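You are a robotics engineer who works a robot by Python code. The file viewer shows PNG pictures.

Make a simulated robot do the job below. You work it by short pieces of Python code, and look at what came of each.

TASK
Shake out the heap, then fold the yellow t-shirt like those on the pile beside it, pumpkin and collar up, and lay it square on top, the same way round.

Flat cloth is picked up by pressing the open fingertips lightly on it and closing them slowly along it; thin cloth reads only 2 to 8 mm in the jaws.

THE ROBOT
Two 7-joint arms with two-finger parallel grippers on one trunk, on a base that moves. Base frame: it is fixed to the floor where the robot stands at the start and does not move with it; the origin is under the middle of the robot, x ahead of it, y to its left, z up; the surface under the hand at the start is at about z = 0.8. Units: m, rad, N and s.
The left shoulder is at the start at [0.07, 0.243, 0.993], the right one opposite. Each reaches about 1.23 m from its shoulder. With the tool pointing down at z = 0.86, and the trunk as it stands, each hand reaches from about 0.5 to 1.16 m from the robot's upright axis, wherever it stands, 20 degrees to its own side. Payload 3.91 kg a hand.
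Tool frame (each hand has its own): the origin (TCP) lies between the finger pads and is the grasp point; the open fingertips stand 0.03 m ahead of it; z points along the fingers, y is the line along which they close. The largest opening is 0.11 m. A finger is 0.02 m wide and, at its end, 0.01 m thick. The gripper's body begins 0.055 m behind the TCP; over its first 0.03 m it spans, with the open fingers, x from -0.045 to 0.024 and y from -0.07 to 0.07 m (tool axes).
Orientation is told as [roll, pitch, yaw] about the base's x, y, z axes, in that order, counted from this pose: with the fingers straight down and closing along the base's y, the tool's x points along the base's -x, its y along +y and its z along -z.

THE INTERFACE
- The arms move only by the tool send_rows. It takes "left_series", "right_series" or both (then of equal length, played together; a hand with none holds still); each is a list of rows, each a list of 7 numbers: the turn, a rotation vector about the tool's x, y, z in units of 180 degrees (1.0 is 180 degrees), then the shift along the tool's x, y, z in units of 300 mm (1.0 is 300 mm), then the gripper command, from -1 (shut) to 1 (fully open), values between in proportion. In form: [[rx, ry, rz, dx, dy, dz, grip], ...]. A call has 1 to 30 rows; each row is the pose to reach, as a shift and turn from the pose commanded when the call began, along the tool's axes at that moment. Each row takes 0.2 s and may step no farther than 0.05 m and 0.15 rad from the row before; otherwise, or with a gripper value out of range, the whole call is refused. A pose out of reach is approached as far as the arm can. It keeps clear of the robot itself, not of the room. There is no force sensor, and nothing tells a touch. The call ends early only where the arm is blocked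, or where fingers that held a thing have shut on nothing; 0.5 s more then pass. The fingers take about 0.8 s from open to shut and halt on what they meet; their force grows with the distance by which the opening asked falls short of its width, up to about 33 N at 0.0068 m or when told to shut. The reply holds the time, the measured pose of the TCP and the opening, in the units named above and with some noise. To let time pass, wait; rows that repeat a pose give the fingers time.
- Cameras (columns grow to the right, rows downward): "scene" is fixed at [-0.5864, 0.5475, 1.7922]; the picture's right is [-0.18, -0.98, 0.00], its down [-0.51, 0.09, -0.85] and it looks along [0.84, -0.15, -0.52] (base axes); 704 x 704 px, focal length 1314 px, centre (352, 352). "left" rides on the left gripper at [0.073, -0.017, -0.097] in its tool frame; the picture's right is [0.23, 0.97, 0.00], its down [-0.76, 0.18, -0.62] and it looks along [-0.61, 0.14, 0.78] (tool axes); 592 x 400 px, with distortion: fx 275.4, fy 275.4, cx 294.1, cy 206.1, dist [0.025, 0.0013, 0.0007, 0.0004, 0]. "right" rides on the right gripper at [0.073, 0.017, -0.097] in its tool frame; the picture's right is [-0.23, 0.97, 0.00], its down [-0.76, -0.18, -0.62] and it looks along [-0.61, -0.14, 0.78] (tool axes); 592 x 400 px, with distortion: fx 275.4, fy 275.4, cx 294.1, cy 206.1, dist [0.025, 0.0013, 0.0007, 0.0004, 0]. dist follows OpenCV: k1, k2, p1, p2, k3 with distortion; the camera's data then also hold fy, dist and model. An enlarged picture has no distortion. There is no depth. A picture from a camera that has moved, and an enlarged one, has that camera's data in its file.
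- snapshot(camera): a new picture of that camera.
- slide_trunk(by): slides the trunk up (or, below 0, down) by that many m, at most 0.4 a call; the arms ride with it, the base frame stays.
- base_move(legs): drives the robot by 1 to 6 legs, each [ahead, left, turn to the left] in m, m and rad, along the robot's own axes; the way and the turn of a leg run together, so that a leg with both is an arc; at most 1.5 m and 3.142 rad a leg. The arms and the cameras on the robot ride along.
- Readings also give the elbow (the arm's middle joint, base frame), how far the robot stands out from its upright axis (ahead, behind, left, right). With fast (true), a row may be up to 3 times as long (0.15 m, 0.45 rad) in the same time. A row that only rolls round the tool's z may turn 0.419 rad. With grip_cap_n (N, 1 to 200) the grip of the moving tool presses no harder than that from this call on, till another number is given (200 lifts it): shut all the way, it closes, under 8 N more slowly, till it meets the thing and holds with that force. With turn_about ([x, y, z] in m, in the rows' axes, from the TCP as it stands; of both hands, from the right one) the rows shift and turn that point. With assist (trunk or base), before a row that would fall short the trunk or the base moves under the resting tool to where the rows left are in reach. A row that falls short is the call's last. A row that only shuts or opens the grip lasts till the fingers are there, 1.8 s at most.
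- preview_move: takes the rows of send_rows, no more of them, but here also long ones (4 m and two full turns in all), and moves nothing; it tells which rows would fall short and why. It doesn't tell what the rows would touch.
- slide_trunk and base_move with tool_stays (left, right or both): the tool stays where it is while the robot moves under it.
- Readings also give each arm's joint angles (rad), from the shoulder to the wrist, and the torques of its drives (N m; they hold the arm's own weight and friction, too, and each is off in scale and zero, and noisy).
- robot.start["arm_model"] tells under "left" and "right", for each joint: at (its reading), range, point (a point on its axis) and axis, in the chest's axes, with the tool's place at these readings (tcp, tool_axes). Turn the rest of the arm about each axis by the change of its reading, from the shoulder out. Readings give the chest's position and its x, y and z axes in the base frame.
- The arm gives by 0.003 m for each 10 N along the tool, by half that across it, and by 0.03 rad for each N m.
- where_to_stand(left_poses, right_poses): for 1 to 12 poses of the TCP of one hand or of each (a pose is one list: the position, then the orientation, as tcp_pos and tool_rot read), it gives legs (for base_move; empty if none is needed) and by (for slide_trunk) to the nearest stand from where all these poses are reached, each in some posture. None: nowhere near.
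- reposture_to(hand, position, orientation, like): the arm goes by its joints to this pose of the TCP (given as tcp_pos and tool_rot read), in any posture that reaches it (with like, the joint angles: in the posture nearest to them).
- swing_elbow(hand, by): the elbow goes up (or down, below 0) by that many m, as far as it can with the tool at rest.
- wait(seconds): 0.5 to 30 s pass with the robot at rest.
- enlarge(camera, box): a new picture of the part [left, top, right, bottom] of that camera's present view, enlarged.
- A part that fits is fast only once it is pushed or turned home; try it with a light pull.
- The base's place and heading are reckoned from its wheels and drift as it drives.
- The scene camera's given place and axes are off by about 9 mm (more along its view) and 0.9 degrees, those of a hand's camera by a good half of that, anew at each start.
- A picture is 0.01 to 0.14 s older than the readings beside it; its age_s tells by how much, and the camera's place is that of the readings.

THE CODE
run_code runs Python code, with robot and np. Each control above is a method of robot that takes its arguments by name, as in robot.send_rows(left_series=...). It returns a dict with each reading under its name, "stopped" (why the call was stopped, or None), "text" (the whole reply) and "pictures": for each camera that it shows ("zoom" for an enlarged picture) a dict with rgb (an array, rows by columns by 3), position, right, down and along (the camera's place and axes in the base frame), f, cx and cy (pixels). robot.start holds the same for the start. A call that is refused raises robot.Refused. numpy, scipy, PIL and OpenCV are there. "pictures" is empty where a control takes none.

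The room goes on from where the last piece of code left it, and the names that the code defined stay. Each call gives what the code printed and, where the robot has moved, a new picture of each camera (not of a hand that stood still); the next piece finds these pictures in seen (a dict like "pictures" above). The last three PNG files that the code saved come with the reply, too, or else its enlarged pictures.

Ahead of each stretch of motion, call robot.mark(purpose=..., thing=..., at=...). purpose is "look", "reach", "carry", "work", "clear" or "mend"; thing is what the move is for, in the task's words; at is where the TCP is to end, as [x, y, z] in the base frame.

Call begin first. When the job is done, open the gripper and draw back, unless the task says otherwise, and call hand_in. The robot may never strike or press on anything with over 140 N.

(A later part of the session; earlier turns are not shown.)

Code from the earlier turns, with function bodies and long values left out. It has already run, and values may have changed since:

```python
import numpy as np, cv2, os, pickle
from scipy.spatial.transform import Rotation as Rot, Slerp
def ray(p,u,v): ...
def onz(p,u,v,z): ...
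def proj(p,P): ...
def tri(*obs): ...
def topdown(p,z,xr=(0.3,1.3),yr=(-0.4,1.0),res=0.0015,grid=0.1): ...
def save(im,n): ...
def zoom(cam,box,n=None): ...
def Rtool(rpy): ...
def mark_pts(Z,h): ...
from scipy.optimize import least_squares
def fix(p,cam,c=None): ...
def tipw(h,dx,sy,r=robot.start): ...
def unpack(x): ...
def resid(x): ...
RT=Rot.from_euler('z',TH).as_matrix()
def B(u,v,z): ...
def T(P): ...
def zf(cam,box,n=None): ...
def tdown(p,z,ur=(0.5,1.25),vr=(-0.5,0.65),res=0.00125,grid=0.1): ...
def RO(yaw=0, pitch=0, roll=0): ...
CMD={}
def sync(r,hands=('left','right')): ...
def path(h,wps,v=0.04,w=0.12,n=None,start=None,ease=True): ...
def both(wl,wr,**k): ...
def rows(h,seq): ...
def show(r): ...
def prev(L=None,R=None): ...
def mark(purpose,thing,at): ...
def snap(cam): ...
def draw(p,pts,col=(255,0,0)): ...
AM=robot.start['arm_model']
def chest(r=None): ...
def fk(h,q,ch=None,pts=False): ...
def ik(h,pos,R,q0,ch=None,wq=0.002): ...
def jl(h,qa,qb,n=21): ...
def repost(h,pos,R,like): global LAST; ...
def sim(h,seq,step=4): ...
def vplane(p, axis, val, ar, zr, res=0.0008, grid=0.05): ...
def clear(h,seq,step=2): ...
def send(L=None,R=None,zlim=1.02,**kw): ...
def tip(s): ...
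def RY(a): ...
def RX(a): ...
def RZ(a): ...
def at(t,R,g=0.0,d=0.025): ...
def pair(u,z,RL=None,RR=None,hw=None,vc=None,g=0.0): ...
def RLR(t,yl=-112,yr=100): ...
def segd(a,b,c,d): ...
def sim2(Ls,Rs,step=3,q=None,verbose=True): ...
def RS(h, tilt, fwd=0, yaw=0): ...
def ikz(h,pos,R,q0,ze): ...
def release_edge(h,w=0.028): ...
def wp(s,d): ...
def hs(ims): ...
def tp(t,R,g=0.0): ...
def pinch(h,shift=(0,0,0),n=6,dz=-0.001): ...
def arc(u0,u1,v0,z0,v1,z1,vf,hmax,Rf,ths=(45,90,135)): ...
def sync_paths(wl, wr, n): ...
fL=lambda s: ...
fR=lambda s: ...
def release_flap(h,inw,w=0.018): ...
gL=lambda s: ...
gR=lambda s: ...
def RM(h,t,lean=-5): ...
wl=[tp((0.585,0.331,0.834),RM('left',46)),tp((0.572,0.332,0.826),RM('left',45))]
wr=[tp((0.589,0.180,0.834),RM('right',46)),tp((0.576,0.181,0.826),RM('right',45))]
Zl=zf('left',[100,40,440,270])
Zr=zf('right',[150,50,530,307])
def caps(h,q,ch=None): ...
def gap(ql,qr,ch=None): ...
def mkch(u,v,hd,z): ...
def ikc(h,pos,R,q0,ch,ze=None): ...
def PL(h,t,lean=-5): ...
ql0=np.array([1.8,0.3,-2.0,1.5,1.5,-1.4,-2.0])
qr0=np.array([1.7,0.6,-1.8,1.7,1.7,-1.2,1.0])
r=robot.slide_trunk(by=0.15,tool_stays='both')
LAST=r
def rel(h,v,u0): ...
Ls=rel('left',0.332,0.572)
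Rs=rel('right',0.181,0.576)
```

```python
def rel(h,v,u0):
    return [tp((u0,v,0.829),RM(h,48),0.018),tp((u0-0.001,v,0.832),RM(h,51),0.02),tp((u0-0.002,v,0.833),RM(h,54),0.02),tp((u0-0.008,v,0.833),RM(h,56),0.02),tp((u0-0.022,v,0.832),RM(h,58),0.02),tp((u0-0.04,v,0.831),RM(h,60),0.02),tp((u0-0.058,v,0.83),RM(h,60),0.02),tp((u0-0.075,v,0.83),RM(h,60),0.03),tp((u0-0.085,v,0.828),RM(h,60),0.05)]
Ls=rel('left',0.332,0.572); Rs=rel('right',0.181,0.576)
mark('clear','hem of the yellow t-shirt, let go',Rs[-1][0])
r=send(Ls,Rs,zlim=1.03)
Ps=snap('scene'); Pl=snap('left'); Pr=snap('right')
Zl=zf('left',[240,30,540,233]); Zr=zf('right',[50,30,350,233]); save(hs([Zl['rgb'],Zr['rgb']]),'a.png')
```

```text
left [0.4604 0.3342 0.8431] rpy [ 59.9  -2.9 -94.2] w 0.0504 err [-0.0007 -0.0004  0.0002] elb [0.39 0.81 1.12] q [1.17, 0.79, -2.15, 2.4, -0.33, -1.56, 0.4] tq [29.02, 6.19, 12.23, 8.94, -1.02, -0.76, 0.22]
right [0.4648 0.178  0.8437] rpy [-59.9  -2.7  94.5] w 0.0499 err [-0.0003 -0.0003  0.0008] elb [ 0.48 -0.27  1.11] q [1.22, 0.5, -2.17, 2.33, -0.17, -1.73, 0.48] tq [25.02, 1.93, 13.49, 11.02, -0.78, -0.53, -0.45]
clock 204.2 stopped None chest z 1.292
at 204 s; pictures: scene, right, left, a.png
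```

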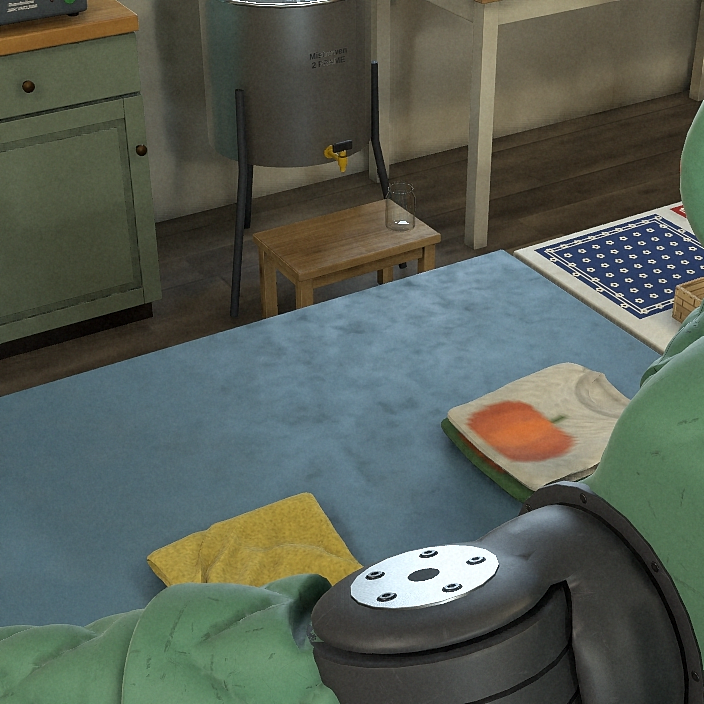

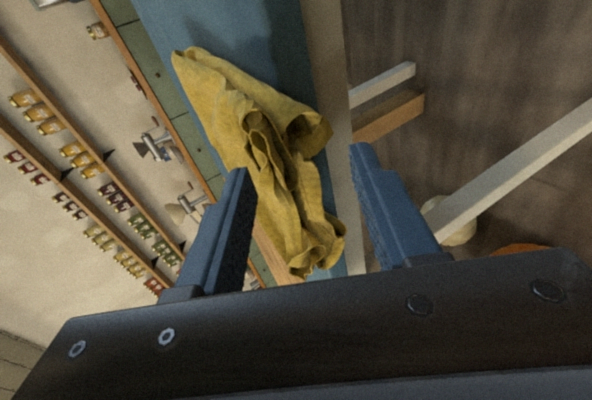

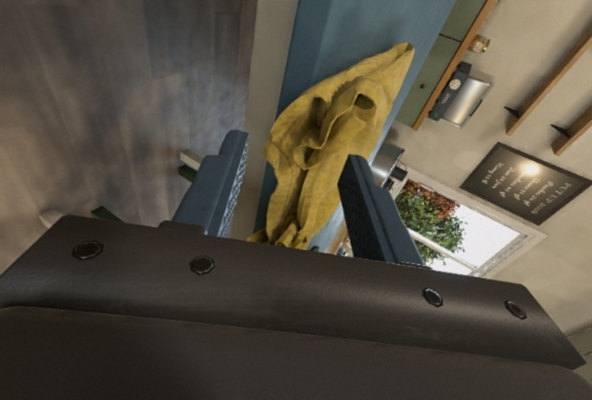

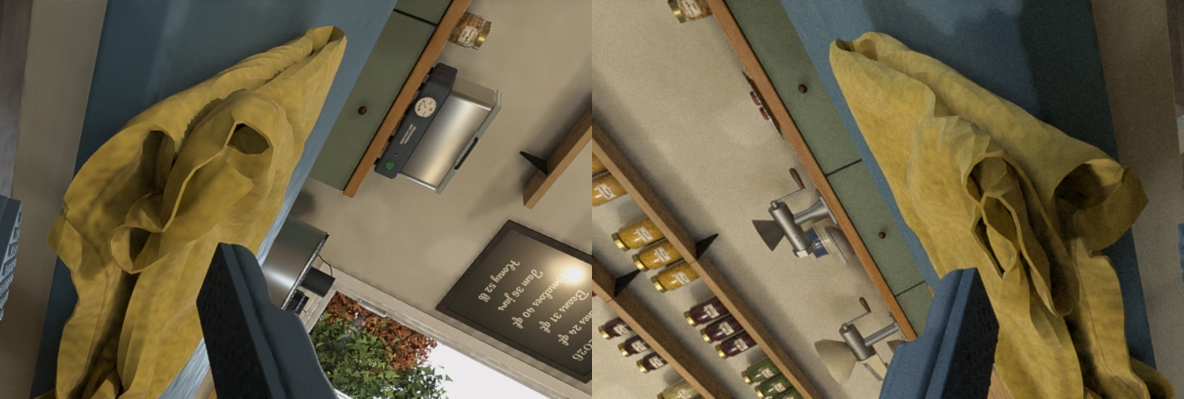

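```python
def virt(p,look,up=(0,0,1),f=900,size=(900,500)):
    # re-aim a picture: upright pinhole view from the same place, aimed at a table-frame point
    o=np.array(p['position']); a=B(*look)-o; a/=np.linalg.norm(a); r_=np.cross(a,np.array(up,float)); r_/=np.linalg.norm(r_); d=np.cross(a,r_)
    q=dict(position=o,right=r_,down=d,along=a,f=f,cx=size[0]/2,cy=size[1]/2)
    U,V=np.meshgrid(np.arange(size[0]),np.arange(size[1])); P=o+a+((U-q['cx'])/f)[...,None]*r_+((V-q['cy'])/f)[...,None]*d
    uv=proj(p,P).astype(np.float32); q['rgb']=cv2.remap(np.ascontiguousarray(p['rgb']),uv[...,0],uv[...,1],cv2.INTER_CUBIC); return q
Zl=zf('left',[170,30,500,253]); Zr=zf('right',[90,35,460,285])
Vl=virt(Zl,(0.55,0.28,0.82),f=900); Vr=virt(Zr,(0.55,0.23,0.82),f=900)
def bright(im,g=1.4): return np.clip(im.astype(float)*g,0,255).astype(np.uint8)
save(bright(Vl['rgb']),'a.png'); save(bright(Vr['rgb']),'b.png')
print(T(Vl['position']),T(Vr['position']))
```

```text
[0.37274781 0.41142204 0.87390068] [0.38714525 0.09594516 0.87388504]
at 204 s; pictures: a.png, b.png
```

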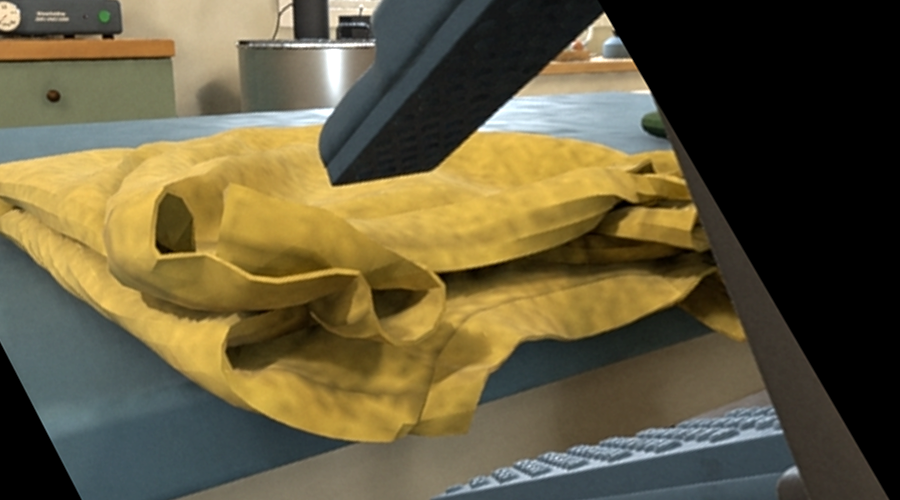

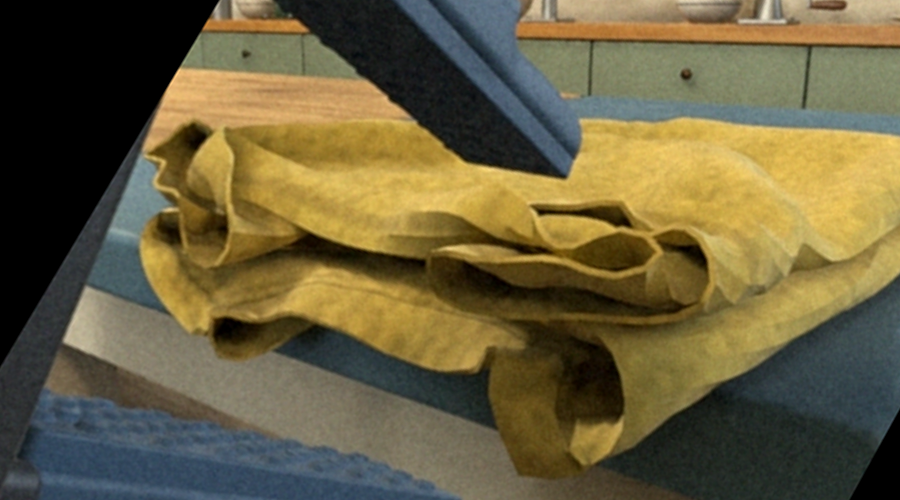

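```python
for nm,a,b in [('L hem flap low',(400,343),(212,266)),('L hem kink',(357,272),(157,157)),('L hem top',(443,283),(230,150)),('L collar tip',(468,432),(245,358)),('L collar base',(408,432),(211,325)),('L shoulder fold',(224,335),(152,215)),('R collar tip',(742,338),(520,474)),('R hem flap',(697,235),(430,262)),('R collar back',(680,302),(482,368)),('L hem outer',(228,185),(222,130))]:
    X,e=tri((Vl,*a),(Vr,*b)); print(nm,T(X).round(3),e)
def onv(p,u,v,val):
    o,d=ray(p,u,v); o=T(o); d=T(d); return (o+d*(val-o[1])/d[1]).round(3)
print('R side',[onv(Vr,*uv,val) for uv,val in (((710,290),0.16),((655,250),0.17),((620,400),0.16),((600,320),0.18),((580,465),0.175),((620,205),0.18))])
print('L side',[onv(Vl,*uv,val) for uv,val in (((160,250),0.35),((165,192),0.345),((224,350),0.352),((300,425),0.335),((270,278),0.33))])
```

```text
L hem flap low [0.535 0.306 0.806] [0.0005, 0.0005]
L hem kink [0.528 0.321 0.831] [0.0055, 0.0055]
L hem top [0.533 0.296 0.829] [0.0111, 0.0111]
L collar tip [0.531 0.289 0.782] [0.0016, 0.0016]
L collar base [0.532 0.306 0.787] [0.0023, 0.0023]
L shoulder fold [0.541 0.344 0.814] [0.0007, 0.0007]
R collar tip [0.525 0.191 0.785] [0.0004, 0.0004]
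R hem flap [0.525 0.216 0.822] [0.0024, 0.0024]
R collar back [0.535 0.209 0.798] [0.0013, 0.0013]
L hem outer [0.562 0.333 0.84 ] [0.0001, 0.0001]
R side [array([0.54 , 0.16 , 0.826]), array([0.537, 0.17 , 0.832]), array([0.508, 0.16 , 0.815]), array([0.536, 0.18 , 0.817]), array([0.522, 0.175, 0.793]), array([0.542, 0.18 , 0.839])]
L side [array([0.56 , 0.35 , 0.828]), array([0.568, 0.345, 0.839]), array([0.522, 0.352, 0.817]), array([0.527, 0.335, 0.796]), array([0.549, 0.33 , 0.821])]
at 204 s; pictures: none, as the robot has not moved
```

```python
def low(h,u,v,z,t,w,lean=-14):
    # pose from the lower finger's inner tip edge at (u,v,z)
    R=RM(h,t,lean); n=np.array([np.cos(np.radians(t)),0,np.sin(np.radians(t))])
    return tp(np.array([u,v,z])+n*w/2,R,w)
for t in (68,73,78):
    W={h:[low(h,0.505,v+s*0.012,0.768,t,0.085),low(h,0.543,v+s*0.008,0.768,t,0.085),low(h,0.547,v+s*0.007,0.814,t,0.055),low(h,0.58,v,0.8135,t,0.055),low(h,0.58,v,0.8135,t,0.01)] for h,v,s in (('left',0.323,1),('right',0.183,-1))}
    print(t); sim2(W['left'],W['right'],1); prev(W['left'],W['right'])
```

```text
68
gap [0.12, 0.11, 0.11, 0.1, 0.1] err [0. 0.] elbow z [1.13 1.12] 
  qL [1.24, 0.8, -2.18, 2.21, -0.49, -1.27, 0.49] qR [1.31, 0.54, -2.23, 2.16, -0.34, -1.45, 0.55]
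every row is in reach
73
gap [0.12, 0.11, 0.11, 0.1, 0.1] err [0. 0.] elbow z [1.12 1.11] 
  qL [1.23, 0.79, -2.2, 2.19, -0.59, -1.32, 0.52] qR [1.3, 0.51, -2.26, 2.15, -0.43, -1.51, 0.57]
every row is in reach
78
gap [0.12, 0.11, 0.11, 0.1, 0.1] err [0. 0.] elbow z [1.11 1.11] 
  qL [1.21, 0.77, -2.22, 2.17, -0.69, -1.38, 0.54] qR [1.29, 0.49, -2.3, 2.12, -0.52, -1.57, 0.58]
every row is in reach
at 204 s; pictures: scene
```

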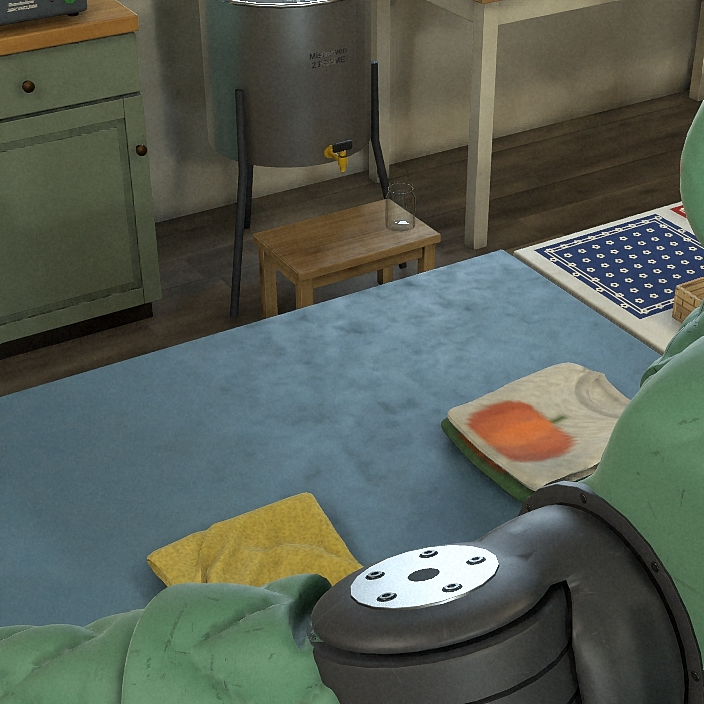

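```python
TT=76
W={h:[low(h,0.495,v+s*0.014,0.772,70,0.08),low(h,0.52,v+s*0.012,0.765,TT,0.09),low(h,0.542,v+s*0.009,0.768,TT,0.09)] for h,v,s in (('left',0.323,1),('right',0.183,-1))}
Ls,Rs=both(W['left'],W['right'],v=0.02,w=0.08)
mark('reach','collar end of the folded yellow t-shirt',Rs[-1][0])
r=send(Ls,Rs,zlim=1.03)
Zl=zf('left',[170,30,470,233]); Zr=zf('right',[120,30,420,233]); save(bright(hs([Zl['rgb'],Zr['rgb']])),'a.png')
```

```text
left [0.524  0.3392 0.8192] rpy [  76.2   -3.6 -103.7] w 0.0894 err [-0.0006 -0.      0.0005] elb [0.36 0.83 1.1 ] q [1.1, 0.84, -2.12, 2.22, -0.72, -1.34, 0.45] tq [28.39, 8.52, 13.01, 7.97, -1.0, -0.58, 0.24]
right [0.5245 0.1671 0.8201] rpy [-76.3  -3.3 103.5] w 0.0889 err [-0.0001  0.0004  0.0014] elb [ 0.45 -0.32  1.09] q [1.16, 0.59, -2.17, 2.18, -0.59, -1.53, 0.46] tq [23.87, 6.01, 12.91, 10.83, -0.68, -0.23, -0.27]
clock 206.1 stopped None chest z 1.2929
at 206 s; pictures: scene, right, left, a.png
```

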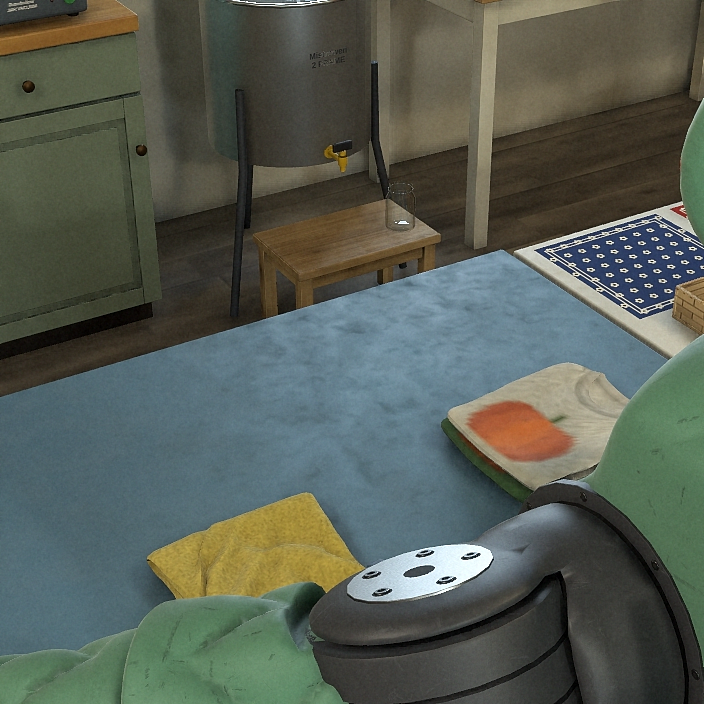

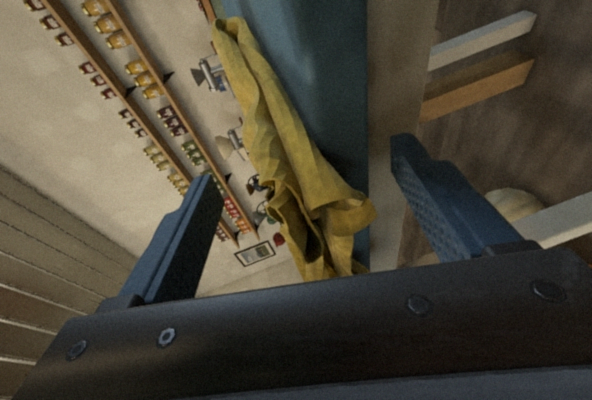

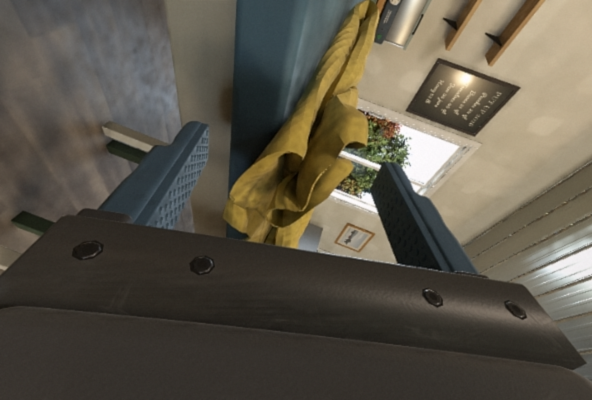

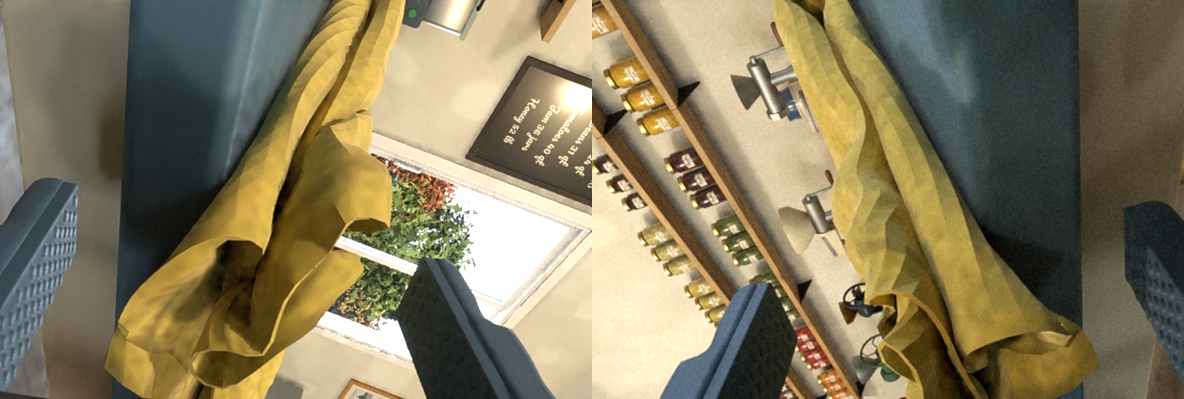

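```python
Pl2=snap('left'); Pr2=snap('right')
def uz(a,b):
    (o1,d1),(o2,d2)=[(T(o)[[0,2]],T(d)[[0,2]]) for o,d in (ray(*a),ray(*b))]
    t=np.linalg.solve(np.stack([d1,-d2],1),o2-o1); return (o1+d1*t[0]).round(4)
print('slab bottom edge',uz((Pl,297,0),(Pl2,236,20)),uz((Pr,298,0),(Pr2,366,20)))
print(T(Pl2['position']),T(Pr2['position']))
```

```text
slab bottom edge [0.537  0.7818] [0.5435 0.7815]
[0.44422811 0.43028764 0.82190584] [0.45466828 0.07346565 0.82443886]
at 206 s; pictures: none, as the robot has not moved
```

```python
W={h:[low(h,0.539,v+s*0.009,0.778,TT,0.082),low(h,0.539,v+s*0.009,0.80,TT,0.066),low(h,0.542,v+s*0.009,0.8145,TT,0.06)] for h,v,s in (('left',0.323,1),('right',0.183,-1))}
Ls,Rs=sync_paths(W['left'],W['right'],7)
mark('reach','collar end of the folded yellow t-shirt',Rs[-1][0])
r=send(Ls,Rs,zlim=1.03)
Zl=zf('left',[170,30,470,233]); Zr=zf('right',[120,30,420,233]); save(bright(hs([Zl['rgb'],Zr['rgb']])),'a.png')
```

```text
left [0.5205 0.3384 0.8512] rpy [  76.    -3.5 -103.6] w 0.0606 err [-0.0005 -0.0008  0.0005] elb [0.36 0.84 1.11] q [1.12, 0.87, -2.1, 2.28, -0.68, -1.35, 0.41] tq [28.02, 8.86, 13.33, 8.3, -1.18, -0.81, 0.26]
right [0.5212 0.1665 0.8512] rpy [-76.2  -3.4 103.5] w 0.0603 err [ 0.0002 -0.0003  0.0005] elb [ 0.45 -0.32  1.1 ] q [1.19, 0.61, -2.16, 2.24, -0.56, -1.55, 0.43] tq [23.8, 4.25, 13.33, 11.47, -0.68, -0.31, -0.36]
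clock 208.0 stopped None chest z 1.293
at 208 s; pictures: scene, right, left, a.png
```

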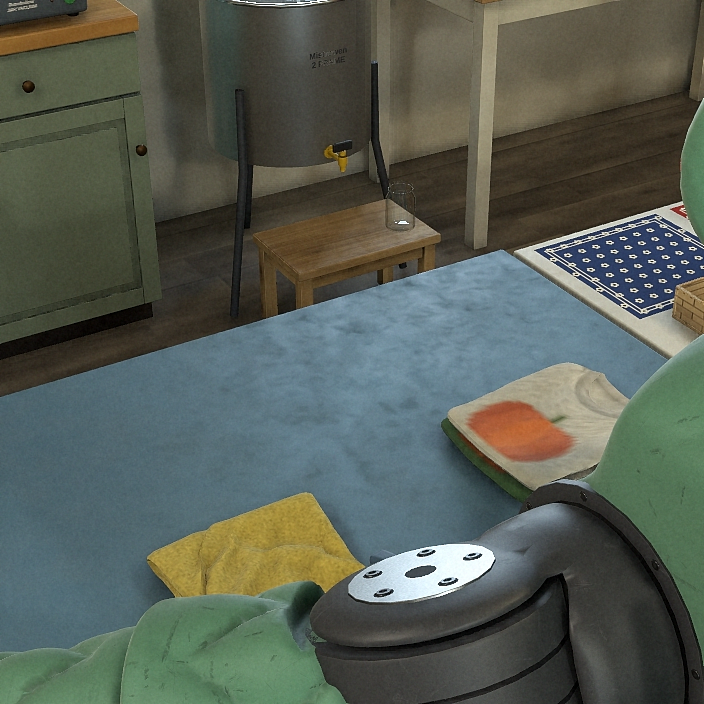

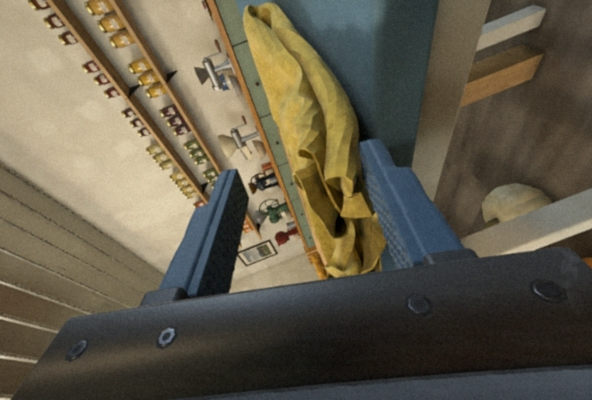

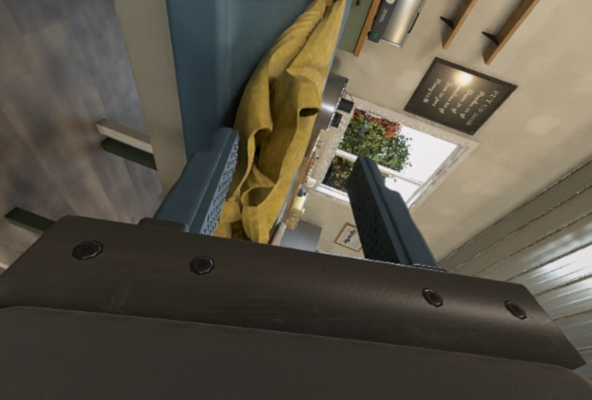

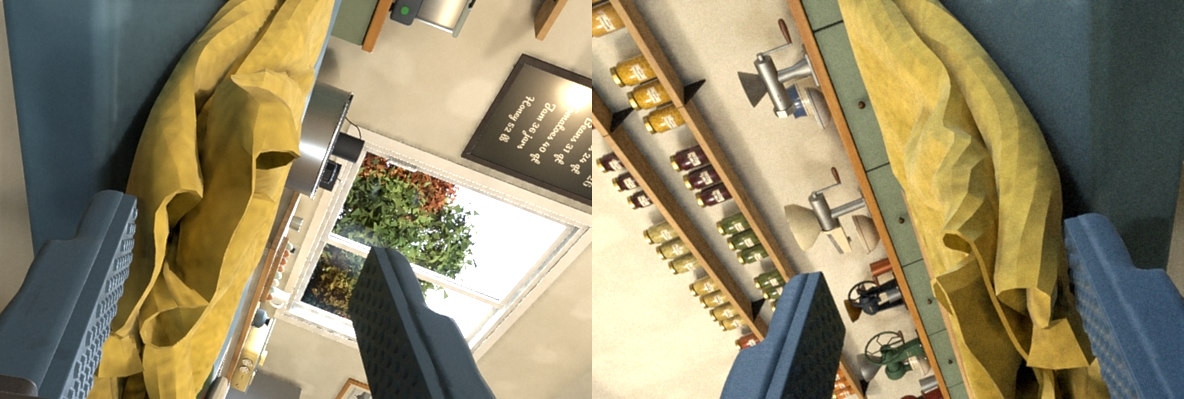

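```python
W={h:[low(h,0.561,v+s*0.0045,0.8138,TT+1,0.06),low(h,0.58,v,0.8135,TT+2,0.06)] for h,v,s in (('left',0.323,1),('right',0.183,-1))}
Ls,Rs=sync_paths(W['left'],W['right'],6)
mark('reach','collar end of the folded yellow t-shirt',Rs[-1][0])
r=send(Ls,Rs,zlim=1.03)
Zl=zf('left',[170,60,470,263]); Zr=zf('right',[120,60,420,263]); save(bright(hs([Zl['rgb'],Zr['rgb']])),'a.png')
```

```text
left [0.5568 0.33   0.8494] rpy [  78.2   -3.3 -103.7] w 0.0606 err [-0.001  -0.0003  0.0005] elb [0.37 0.82 1.11] q [1.14, 0.83, -2.08, 2.22, -0.68, -1.32, 0.43] tq [30.48, 6.89, 14.3, 6.99, -1.07, -0.55, 0.16]
right [0.5576 0.176  0.8502] rpy [-78.4  -3.2 103.6] w 0.0603 err [-0.0001  0.0002  0.0013] elb [ 0.46 -0.31  1.11] q [1.21, 0.59, -2.14, 2.17, -0.56, -1.51, 0.45] tq [25.09, 3.13, 13.46, 9.71, -0.72, -0.17, -0.28]
clock 209.6 stopped None chest z 1.2924
at 210 s; pictures: scene, right, left, a.png
```

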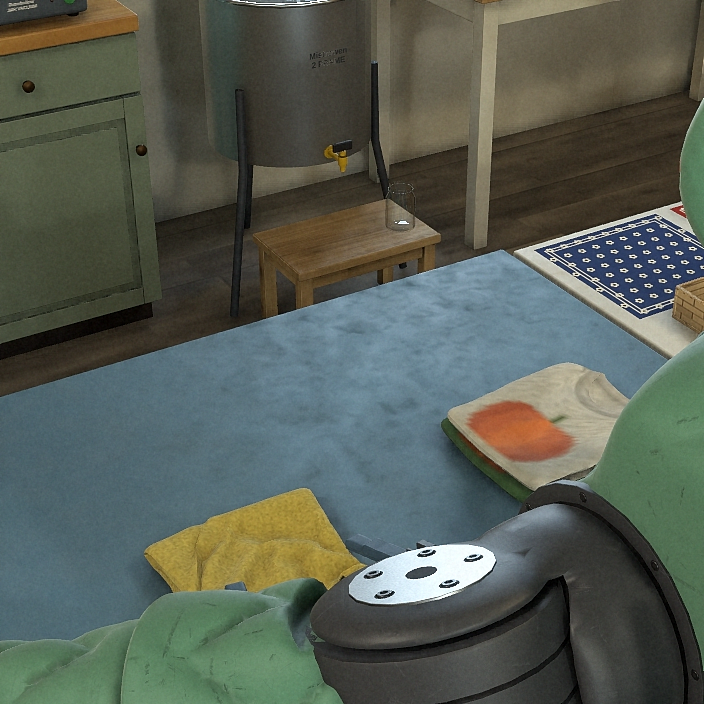

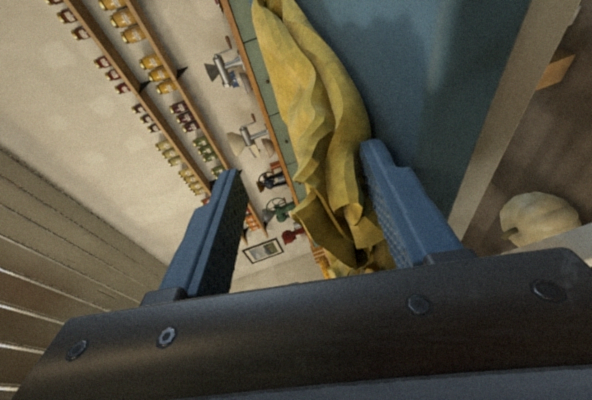

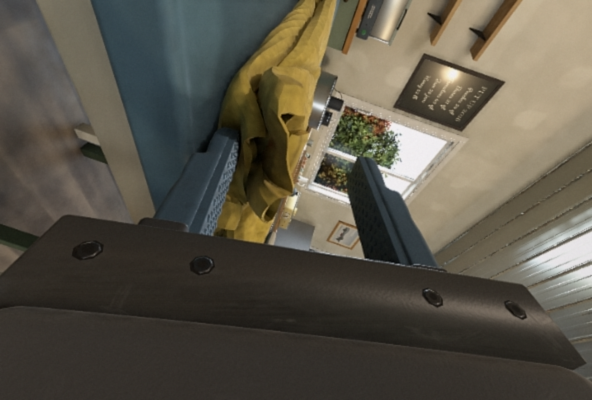

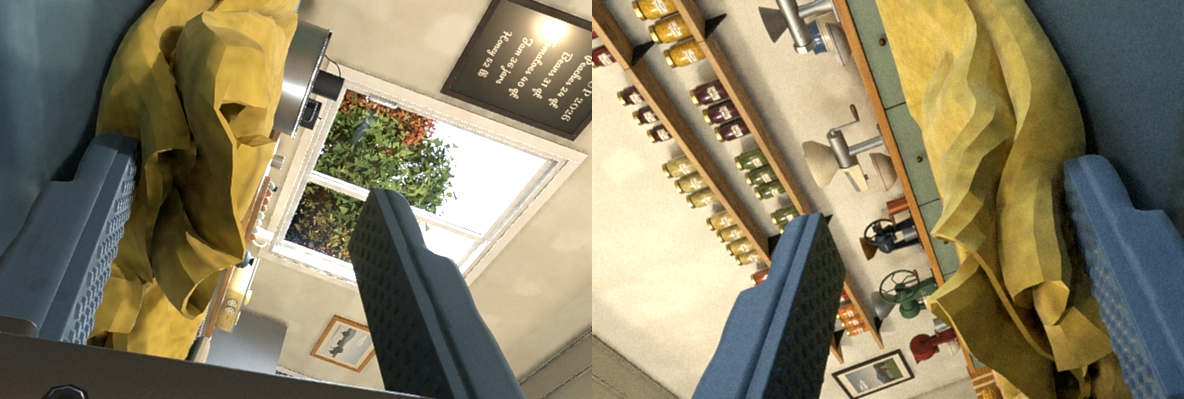

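```python
for nm,uv,val in (('L shoulder fold end',(165,150),0.345),('L hem outer kink',(222,110),0.345),('L hem outer top',(258,135),0.335),('L hem flap',(243,262),0.32),('L hem flap low',(190,315),0.305),('L shoulder base',(150,280),0.315),('L collar',(105,335),0.3)): print(nm,onv(Zl,*uv,val))
for nm,uv,val in (('R shoulder fold end',(445,290),0.16),('R hem outer',(345,237),0.16),('R hem flap',(335,305),0.185),('R base',(460,322),0.172)): print(nm,onv(Zr,*uv,val))
Vl=virt(Zl,(0.57,0.32,0.83),f=900); Vr=virt(Zr,(0.57,0.18,0.83),f=900)
save(bright(Vl['rgb']),'a.png'); save(bright(Vr['rgb']),'b.png')
```

```text
L shoulder fold end [0.565 0.345 0.824]
L hem outer kink [0.585 0.345 0.831]
L hem outer top [0.595 0.335 0.84 ]
L hem flap [0.565 0.32  0.847]
L hem flap low [0.555 0.305 0.839]
L shoulder base [0.554 0.315 0.828]
L collar [0.544 0.3   0.821]
R shoulder fold end [0.542 0.16  0.836]
R hem outer [0.562 0.16  0.849]
R hem flap [0.566 0.185 0.856]
R base [0.542 0.172 0.834]
at 210 s; pictures: a.png, b.png
```

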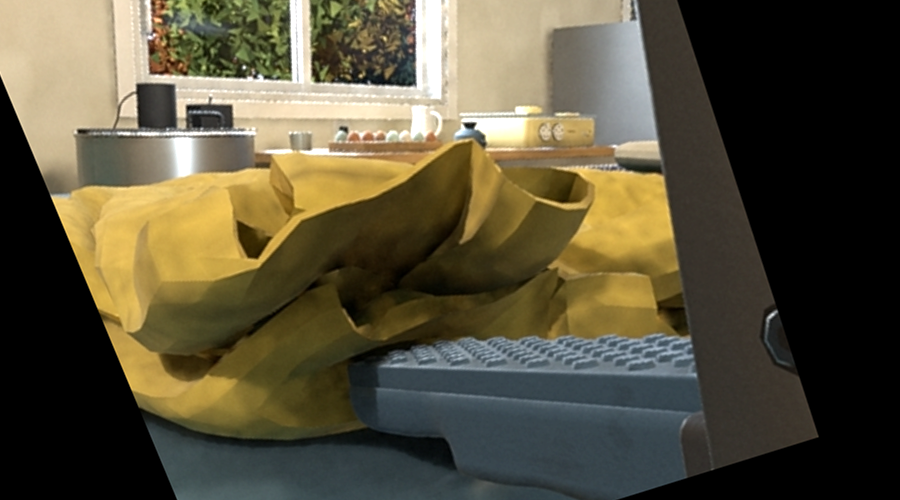

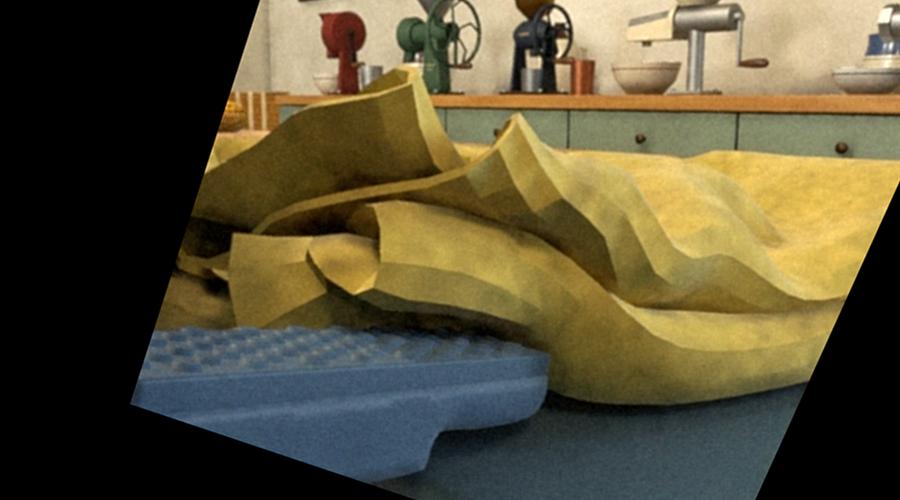

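```python
W={h:[low(h,0.581,v,0.8132,70,0.06),low(h,0.582,v,0.8125,62,0.058),low(h,0.583,v,0.812,55,0.055),low(h,0.583,v,0.812,55,0.044),low(h,0.583,v,0.812,55,0.032),low(h,0.583,v,0.812,55,0.02),low(h,0.583,v,0.8125,55,0.012)] for h,v,s in (('left',0.323,1),('right',0.183,-1))}
for h in W: W[h]+=[(W[h][-1][0],W[h][-1][1],0.0)]*3
mark('reach','collar end of the folded yellow t-shirt',W['right'][-1][0])
r=send(W['left'],W['right'],zlim=1.03)
Zl=zf('left',[170,40,470,243]); Zr=zf('right',[120,40,420,243]); save(bright(hs([Zl['rgb'],Zr['rgb']])),'a.png')
```

```text
left [0.5623 0.33   0.834 ] rpy [  55.8   -8.2 -101.3] w 0.0086 err [-0.0003 -0.0002 -0.0001] elb [0.39 0.83 1.16] q [1.25, 0.85, -2.06, 2.25, -0.19, -1.14, 0.37] tq [32.05, 6.14, 14.54, 6.45, -0.82, -0.46, 0.23]
right [0.563  0.1751 0.8347] rpy [-55.6  -8.  101.5] w 0.0073 err [ 0.0004 -0.0006  0.0006] elb [ 0.46 -0.33  1.14] q [1.27, 0.62, -2.07, 2.2, -0.1, -1.3, 0.42] tq [25.48, 3.46, 13.97, 8.96, -0.5, -0.12, -0.35]
clock 212.6 stopped None chest z 1.2922
at 213 s; pictures: scene, right, left, a.png
```

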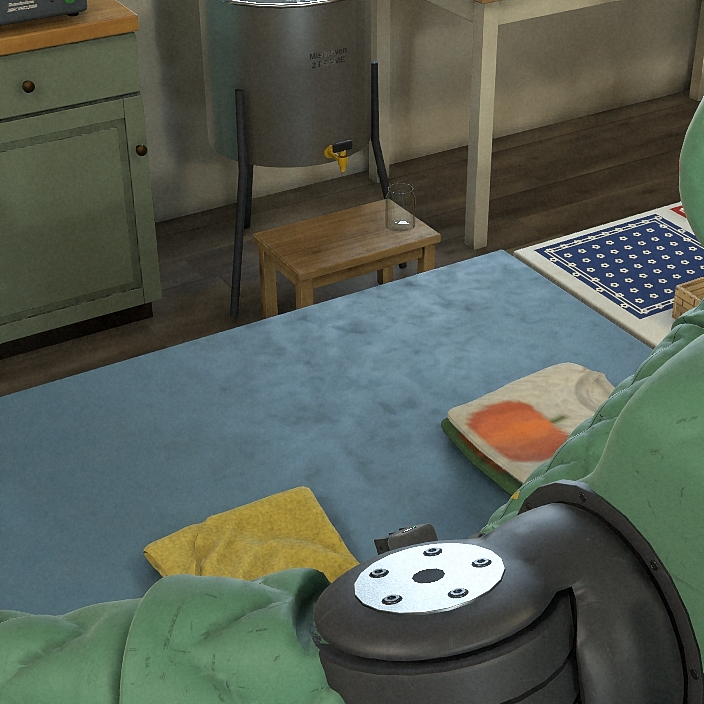

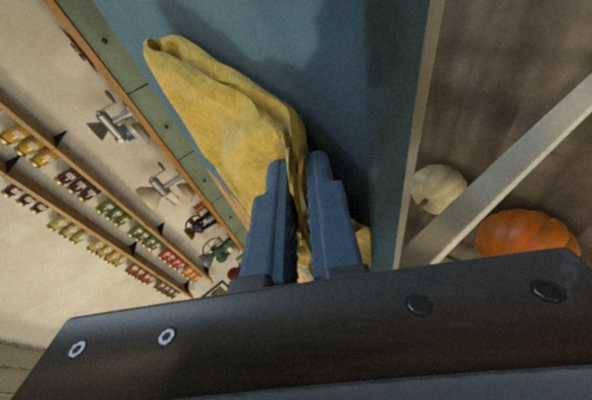

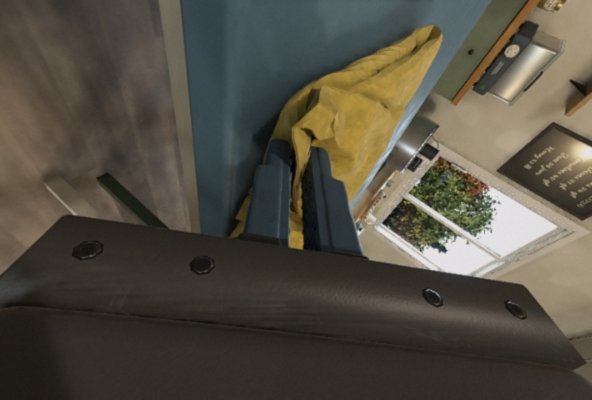

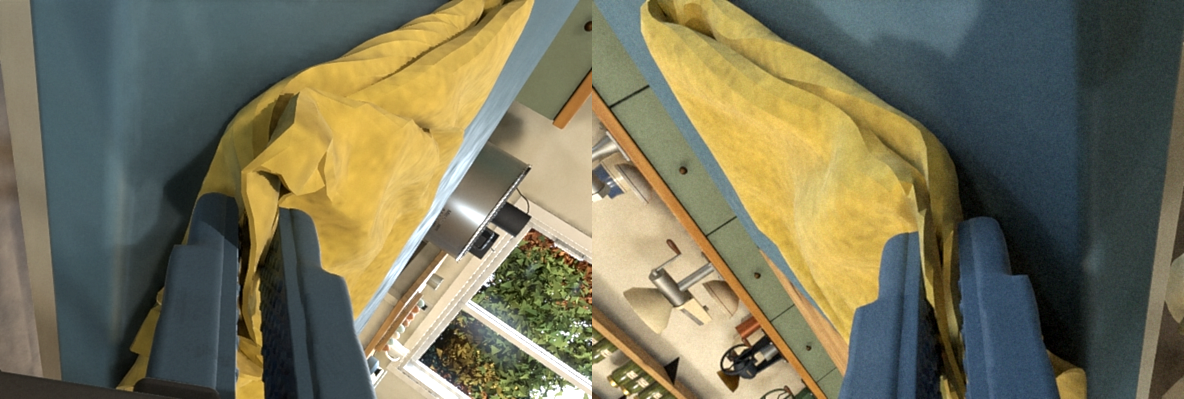

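```python
Pl=snap('left'); Pr=snap('right')
print('pumpkins',T(onz(Pr,437,190,0.08)).round(2),T(onz(Pr,527,240,0.12)).round(2))
# rebuild the left camera of the earlier high view (t=73 s) to place the red chair
def camat(h,p,R):
    P0=snap(h); p0,R0=T(LAST[h+'_tcp_pos']),RT.T@Rtool(LAST[h+'_tool_rot']); q=dict(P0); M=RT@R@R0.T@RT.T
    q['position']=RT@(np.array(p)+R@R0.T@(T(P0['position'])-p0))
    for k in ('right','down','along'): q[k]=M@P0[k]
    return q
c1=camat('left',(0.819,0.41,1.392),RO(-90,-25)); c2=camat('left',(0.895,0.371,1.366),RY(-10)@RO(-90,0))
for z in (0.0,0.45,0.8): print(z,[T(onz(c1,*uv,z)).round(2).tolist() for uv in ((117,140),(5,112),(130,150),(108,83),(15,70))])
def place_pair(cu,cv,z,yaw,tilt,lean,hw=0.07):
    out=[]
    for h,s in (('left',1),('right',-1)):
        R=RZ(yaw)@RM(h,tilt,lean); out.append(tp(np.array([cu,cv,z])+RZ(yaw)@np.array([0,s*hw,0]),R))
    return out
print([ (CMD[h][0]+CMD[h][1][:,2]*0.03).round(4) for h in CMD])
A=[(0.60,0.253,0.865,0,48),(0.645,0.253,0.94,0,32),(0.70,0.253,1.02,0,12),(0.715,0.27,1.09,-15,2),(0.71,0.33,1.11,-55,0),(0.708,0.38,1.11,-90,0)]
S=[place_pair(u,v,z,y,t,-14) for u,v,z,y,t in A]
Ls,Rs=both([s[0] for s in S],[s[1] for s in S],v=0.03,w=0.1)
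Ls,Rs=sync_paths([s[0] for s in S],[s[1] for s in S],30)
print(max((Rot.from_matrix(Ls[i][1]).inv()*Rot.from_matrix(Ls[i+1][1])).magnitude() for i in range(29)))
print([round(float(np.linalg.norm(tip(a)-tip(b))),3) for a,b in zip(Ls,Rs)][::3])
q_=sim2(Ls,Rs,3); prev(Ls,Rs)
```

```text
pumpkins [0.85 1.09 0.08] [0.51 1.04 0.12]
0.0 [[-0.46, -1.68, 0.0], [-1.24, -1.6, 0.0], [-0.39, -1.8, 0.0], [-0.29, -1.03, 0.0], [-0.87, -1.11, 0.0]]
0.45 [[-0.07, -1.0, 0.45], [-0.61, -0.95, 0.45], [-0.02, -1.08, 0.45], [0.05, -0.55, 0.45], [-0.35, -0.6, 0.45]]
0.8 [[0.24, -0.47, 0.8], [-0.11, -0.44, 0.8], [0.27, -0.52, 0.8], [0.31, -0.18, 0.8], [0.05, -0.21, 0.8]]
[array([0.5864, 0.323 , 0.8174]), array([0.5864, 0.183 , 0.8174])]
0.1497788846824115
[0.142, 0.142, 0.142, 0.142, 0.143, 0.143, 0.143, 0.14, 0.141, 0.142]
gap [0.1, 0.1, 0.1, 0.1, 0.1, 0.1, 0.1, 0.1, 0.1, 0.1, 0.09] err [0. 0.] elbow z [1.16 1.14] 
  qL [1.71, 0.64, -1.72, 1.53, 1.87, -1.66, -2.27] qR [1.78, 0.2, -1.73, 1.83, 1.49, -1.42, 1.64]
every row is in reach
at 213 s; pictures: scene
```

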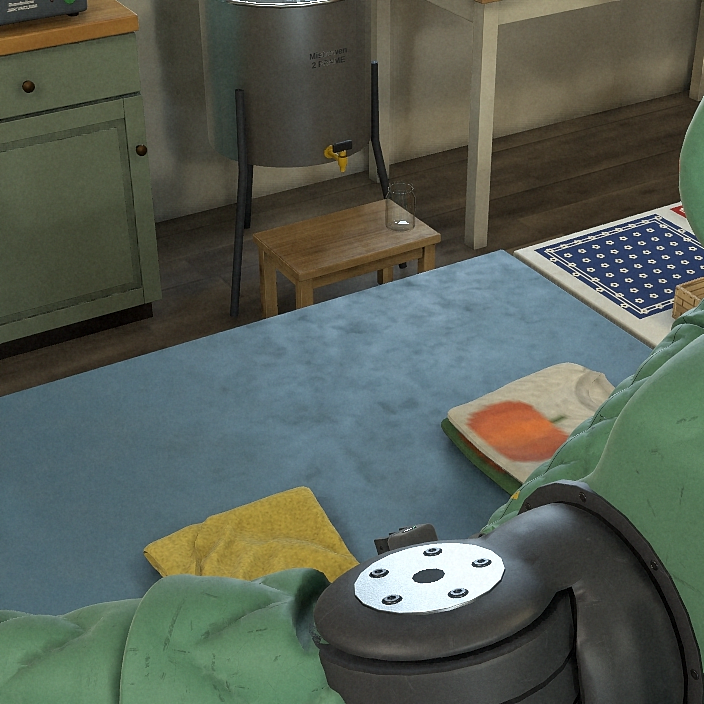

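```python
c0=camat('left',(0.82,0.28,1.399),RO(-90,-25)); c3=camat('left',(0.821,0.277,1.5486),RO(-90,-25))
X,e=tri((c0,100,216),(c3,101,192)); print('red corner',T(X).round(2),e,'leg foot',T(onz(c0,104,65,0)).round(2),T(onz(c3,112,49,0)).round(2))
S=[place_pair(u,v,z,y,t,-14) for u,v,z,y,t in A[:3]+[(0.715,0.255,1.085,0,2)]]
Ls,Rs=sync_paths([s[0] for s in S],[s[1] for s in S],16)
mark('carry','folded yellow t-shirt, to the pile',Rs[-1][0])
r=send(Ls,Rs,zlim=1.03)
Zs=zf('scene',[100,220,440,560],'a.png')
```

```text
red corner [-0.04 -1.22  0.92] [0.022, 0.022] leg foot [-0.27 -1.02  0.  ] [-0.27 -1.02  0.  ]
left [0.7152 0.3326 1.1136] rpy [  1.7 -13.9 -90.3] w 0.0081 err [ 0.0012  0.0003 -0.0005] elb [0.43 0.79 1.4 ] q [1.86, 0.76, -1.92, 1.89, 1.82, -1.14, -0.53] tq [44.34, -4.42, 20.04, -4.31, -0.2, -0.07, 0.2]
right [0.7143 0.1768 1.1148] rpy [ -2.1 -14.3  90.5] w 0.0073 err [ 0.0003 -0.001   0.0007] elb [ 0.49 -0.32  1.38] q [1.77, 0.61, -1.8, 1.85, 1.75, -1.17, -0.37] tq [34.22, -4.49, 20.63, -3.61, 0.0, 0.32, -0.33]
clock 216.4 stopped None chest z 1.2928
at 217 s; pictures: scene, right, left, a.png
```

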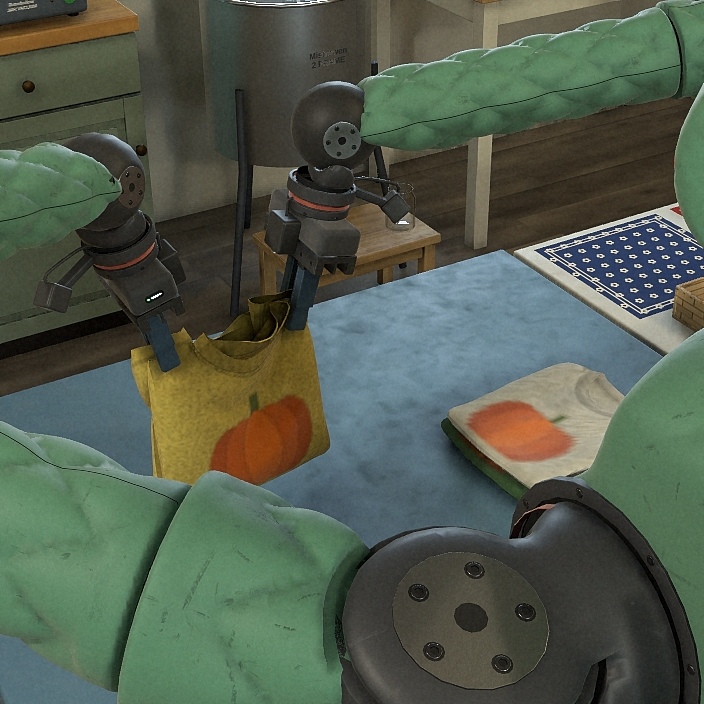

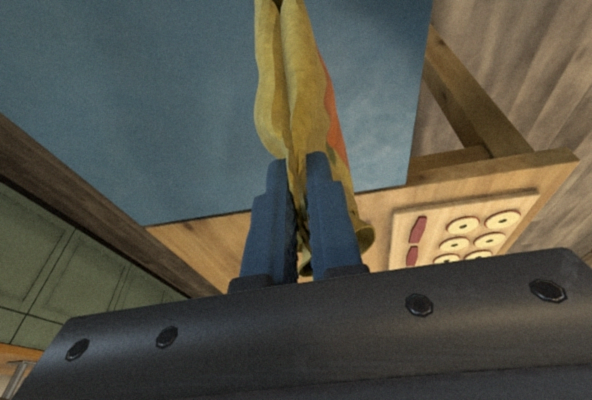

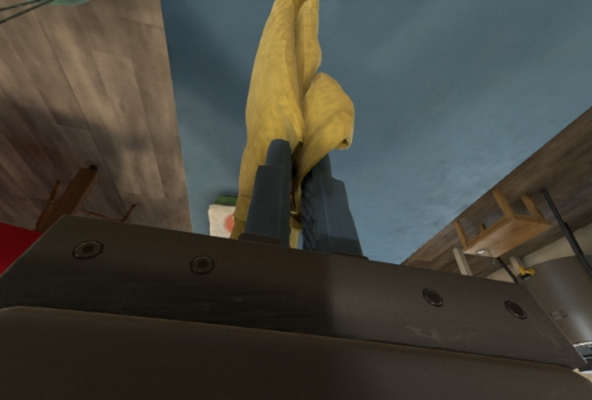

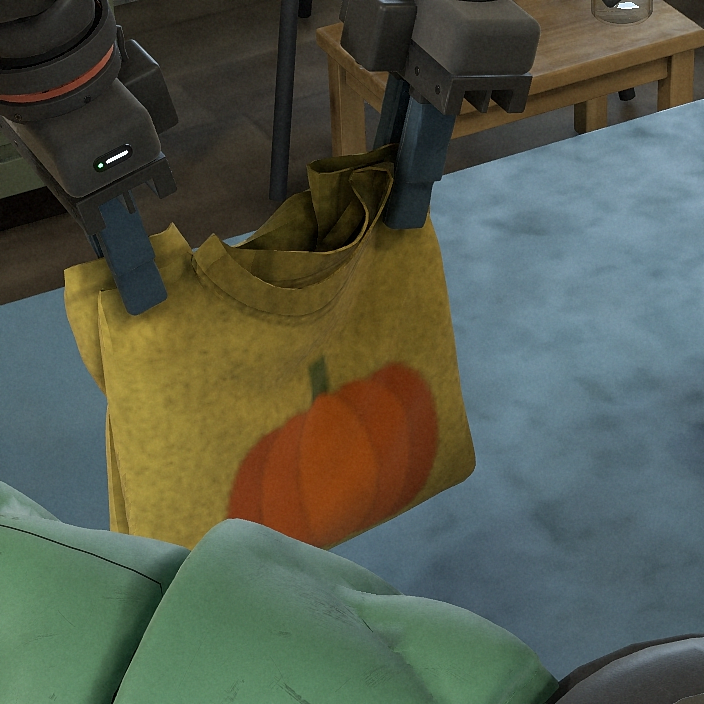

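```python
save(vplane(Zs,0,0.708,(0.12,0.40),(0.86,1.16),0.0004,0.02),'a.png')
Pl=snap('left'); Pr=snap('right')
Zl=zf('left',[190,0,410,149]); Zr=zf('right',[190,0,410,149]); save(hs([Zl['rgb'],Zr['rgb']]),'b.png')
print([ (CMD[h][0]+CMD[h][1][:,2]*0.03).round(4) for h in CMD])
```

```text
[array([0.715, 0.325, 1.085]), array([0.715, 0.185, 1.085])]
at 217 s; pictures: a.png, b.png
```

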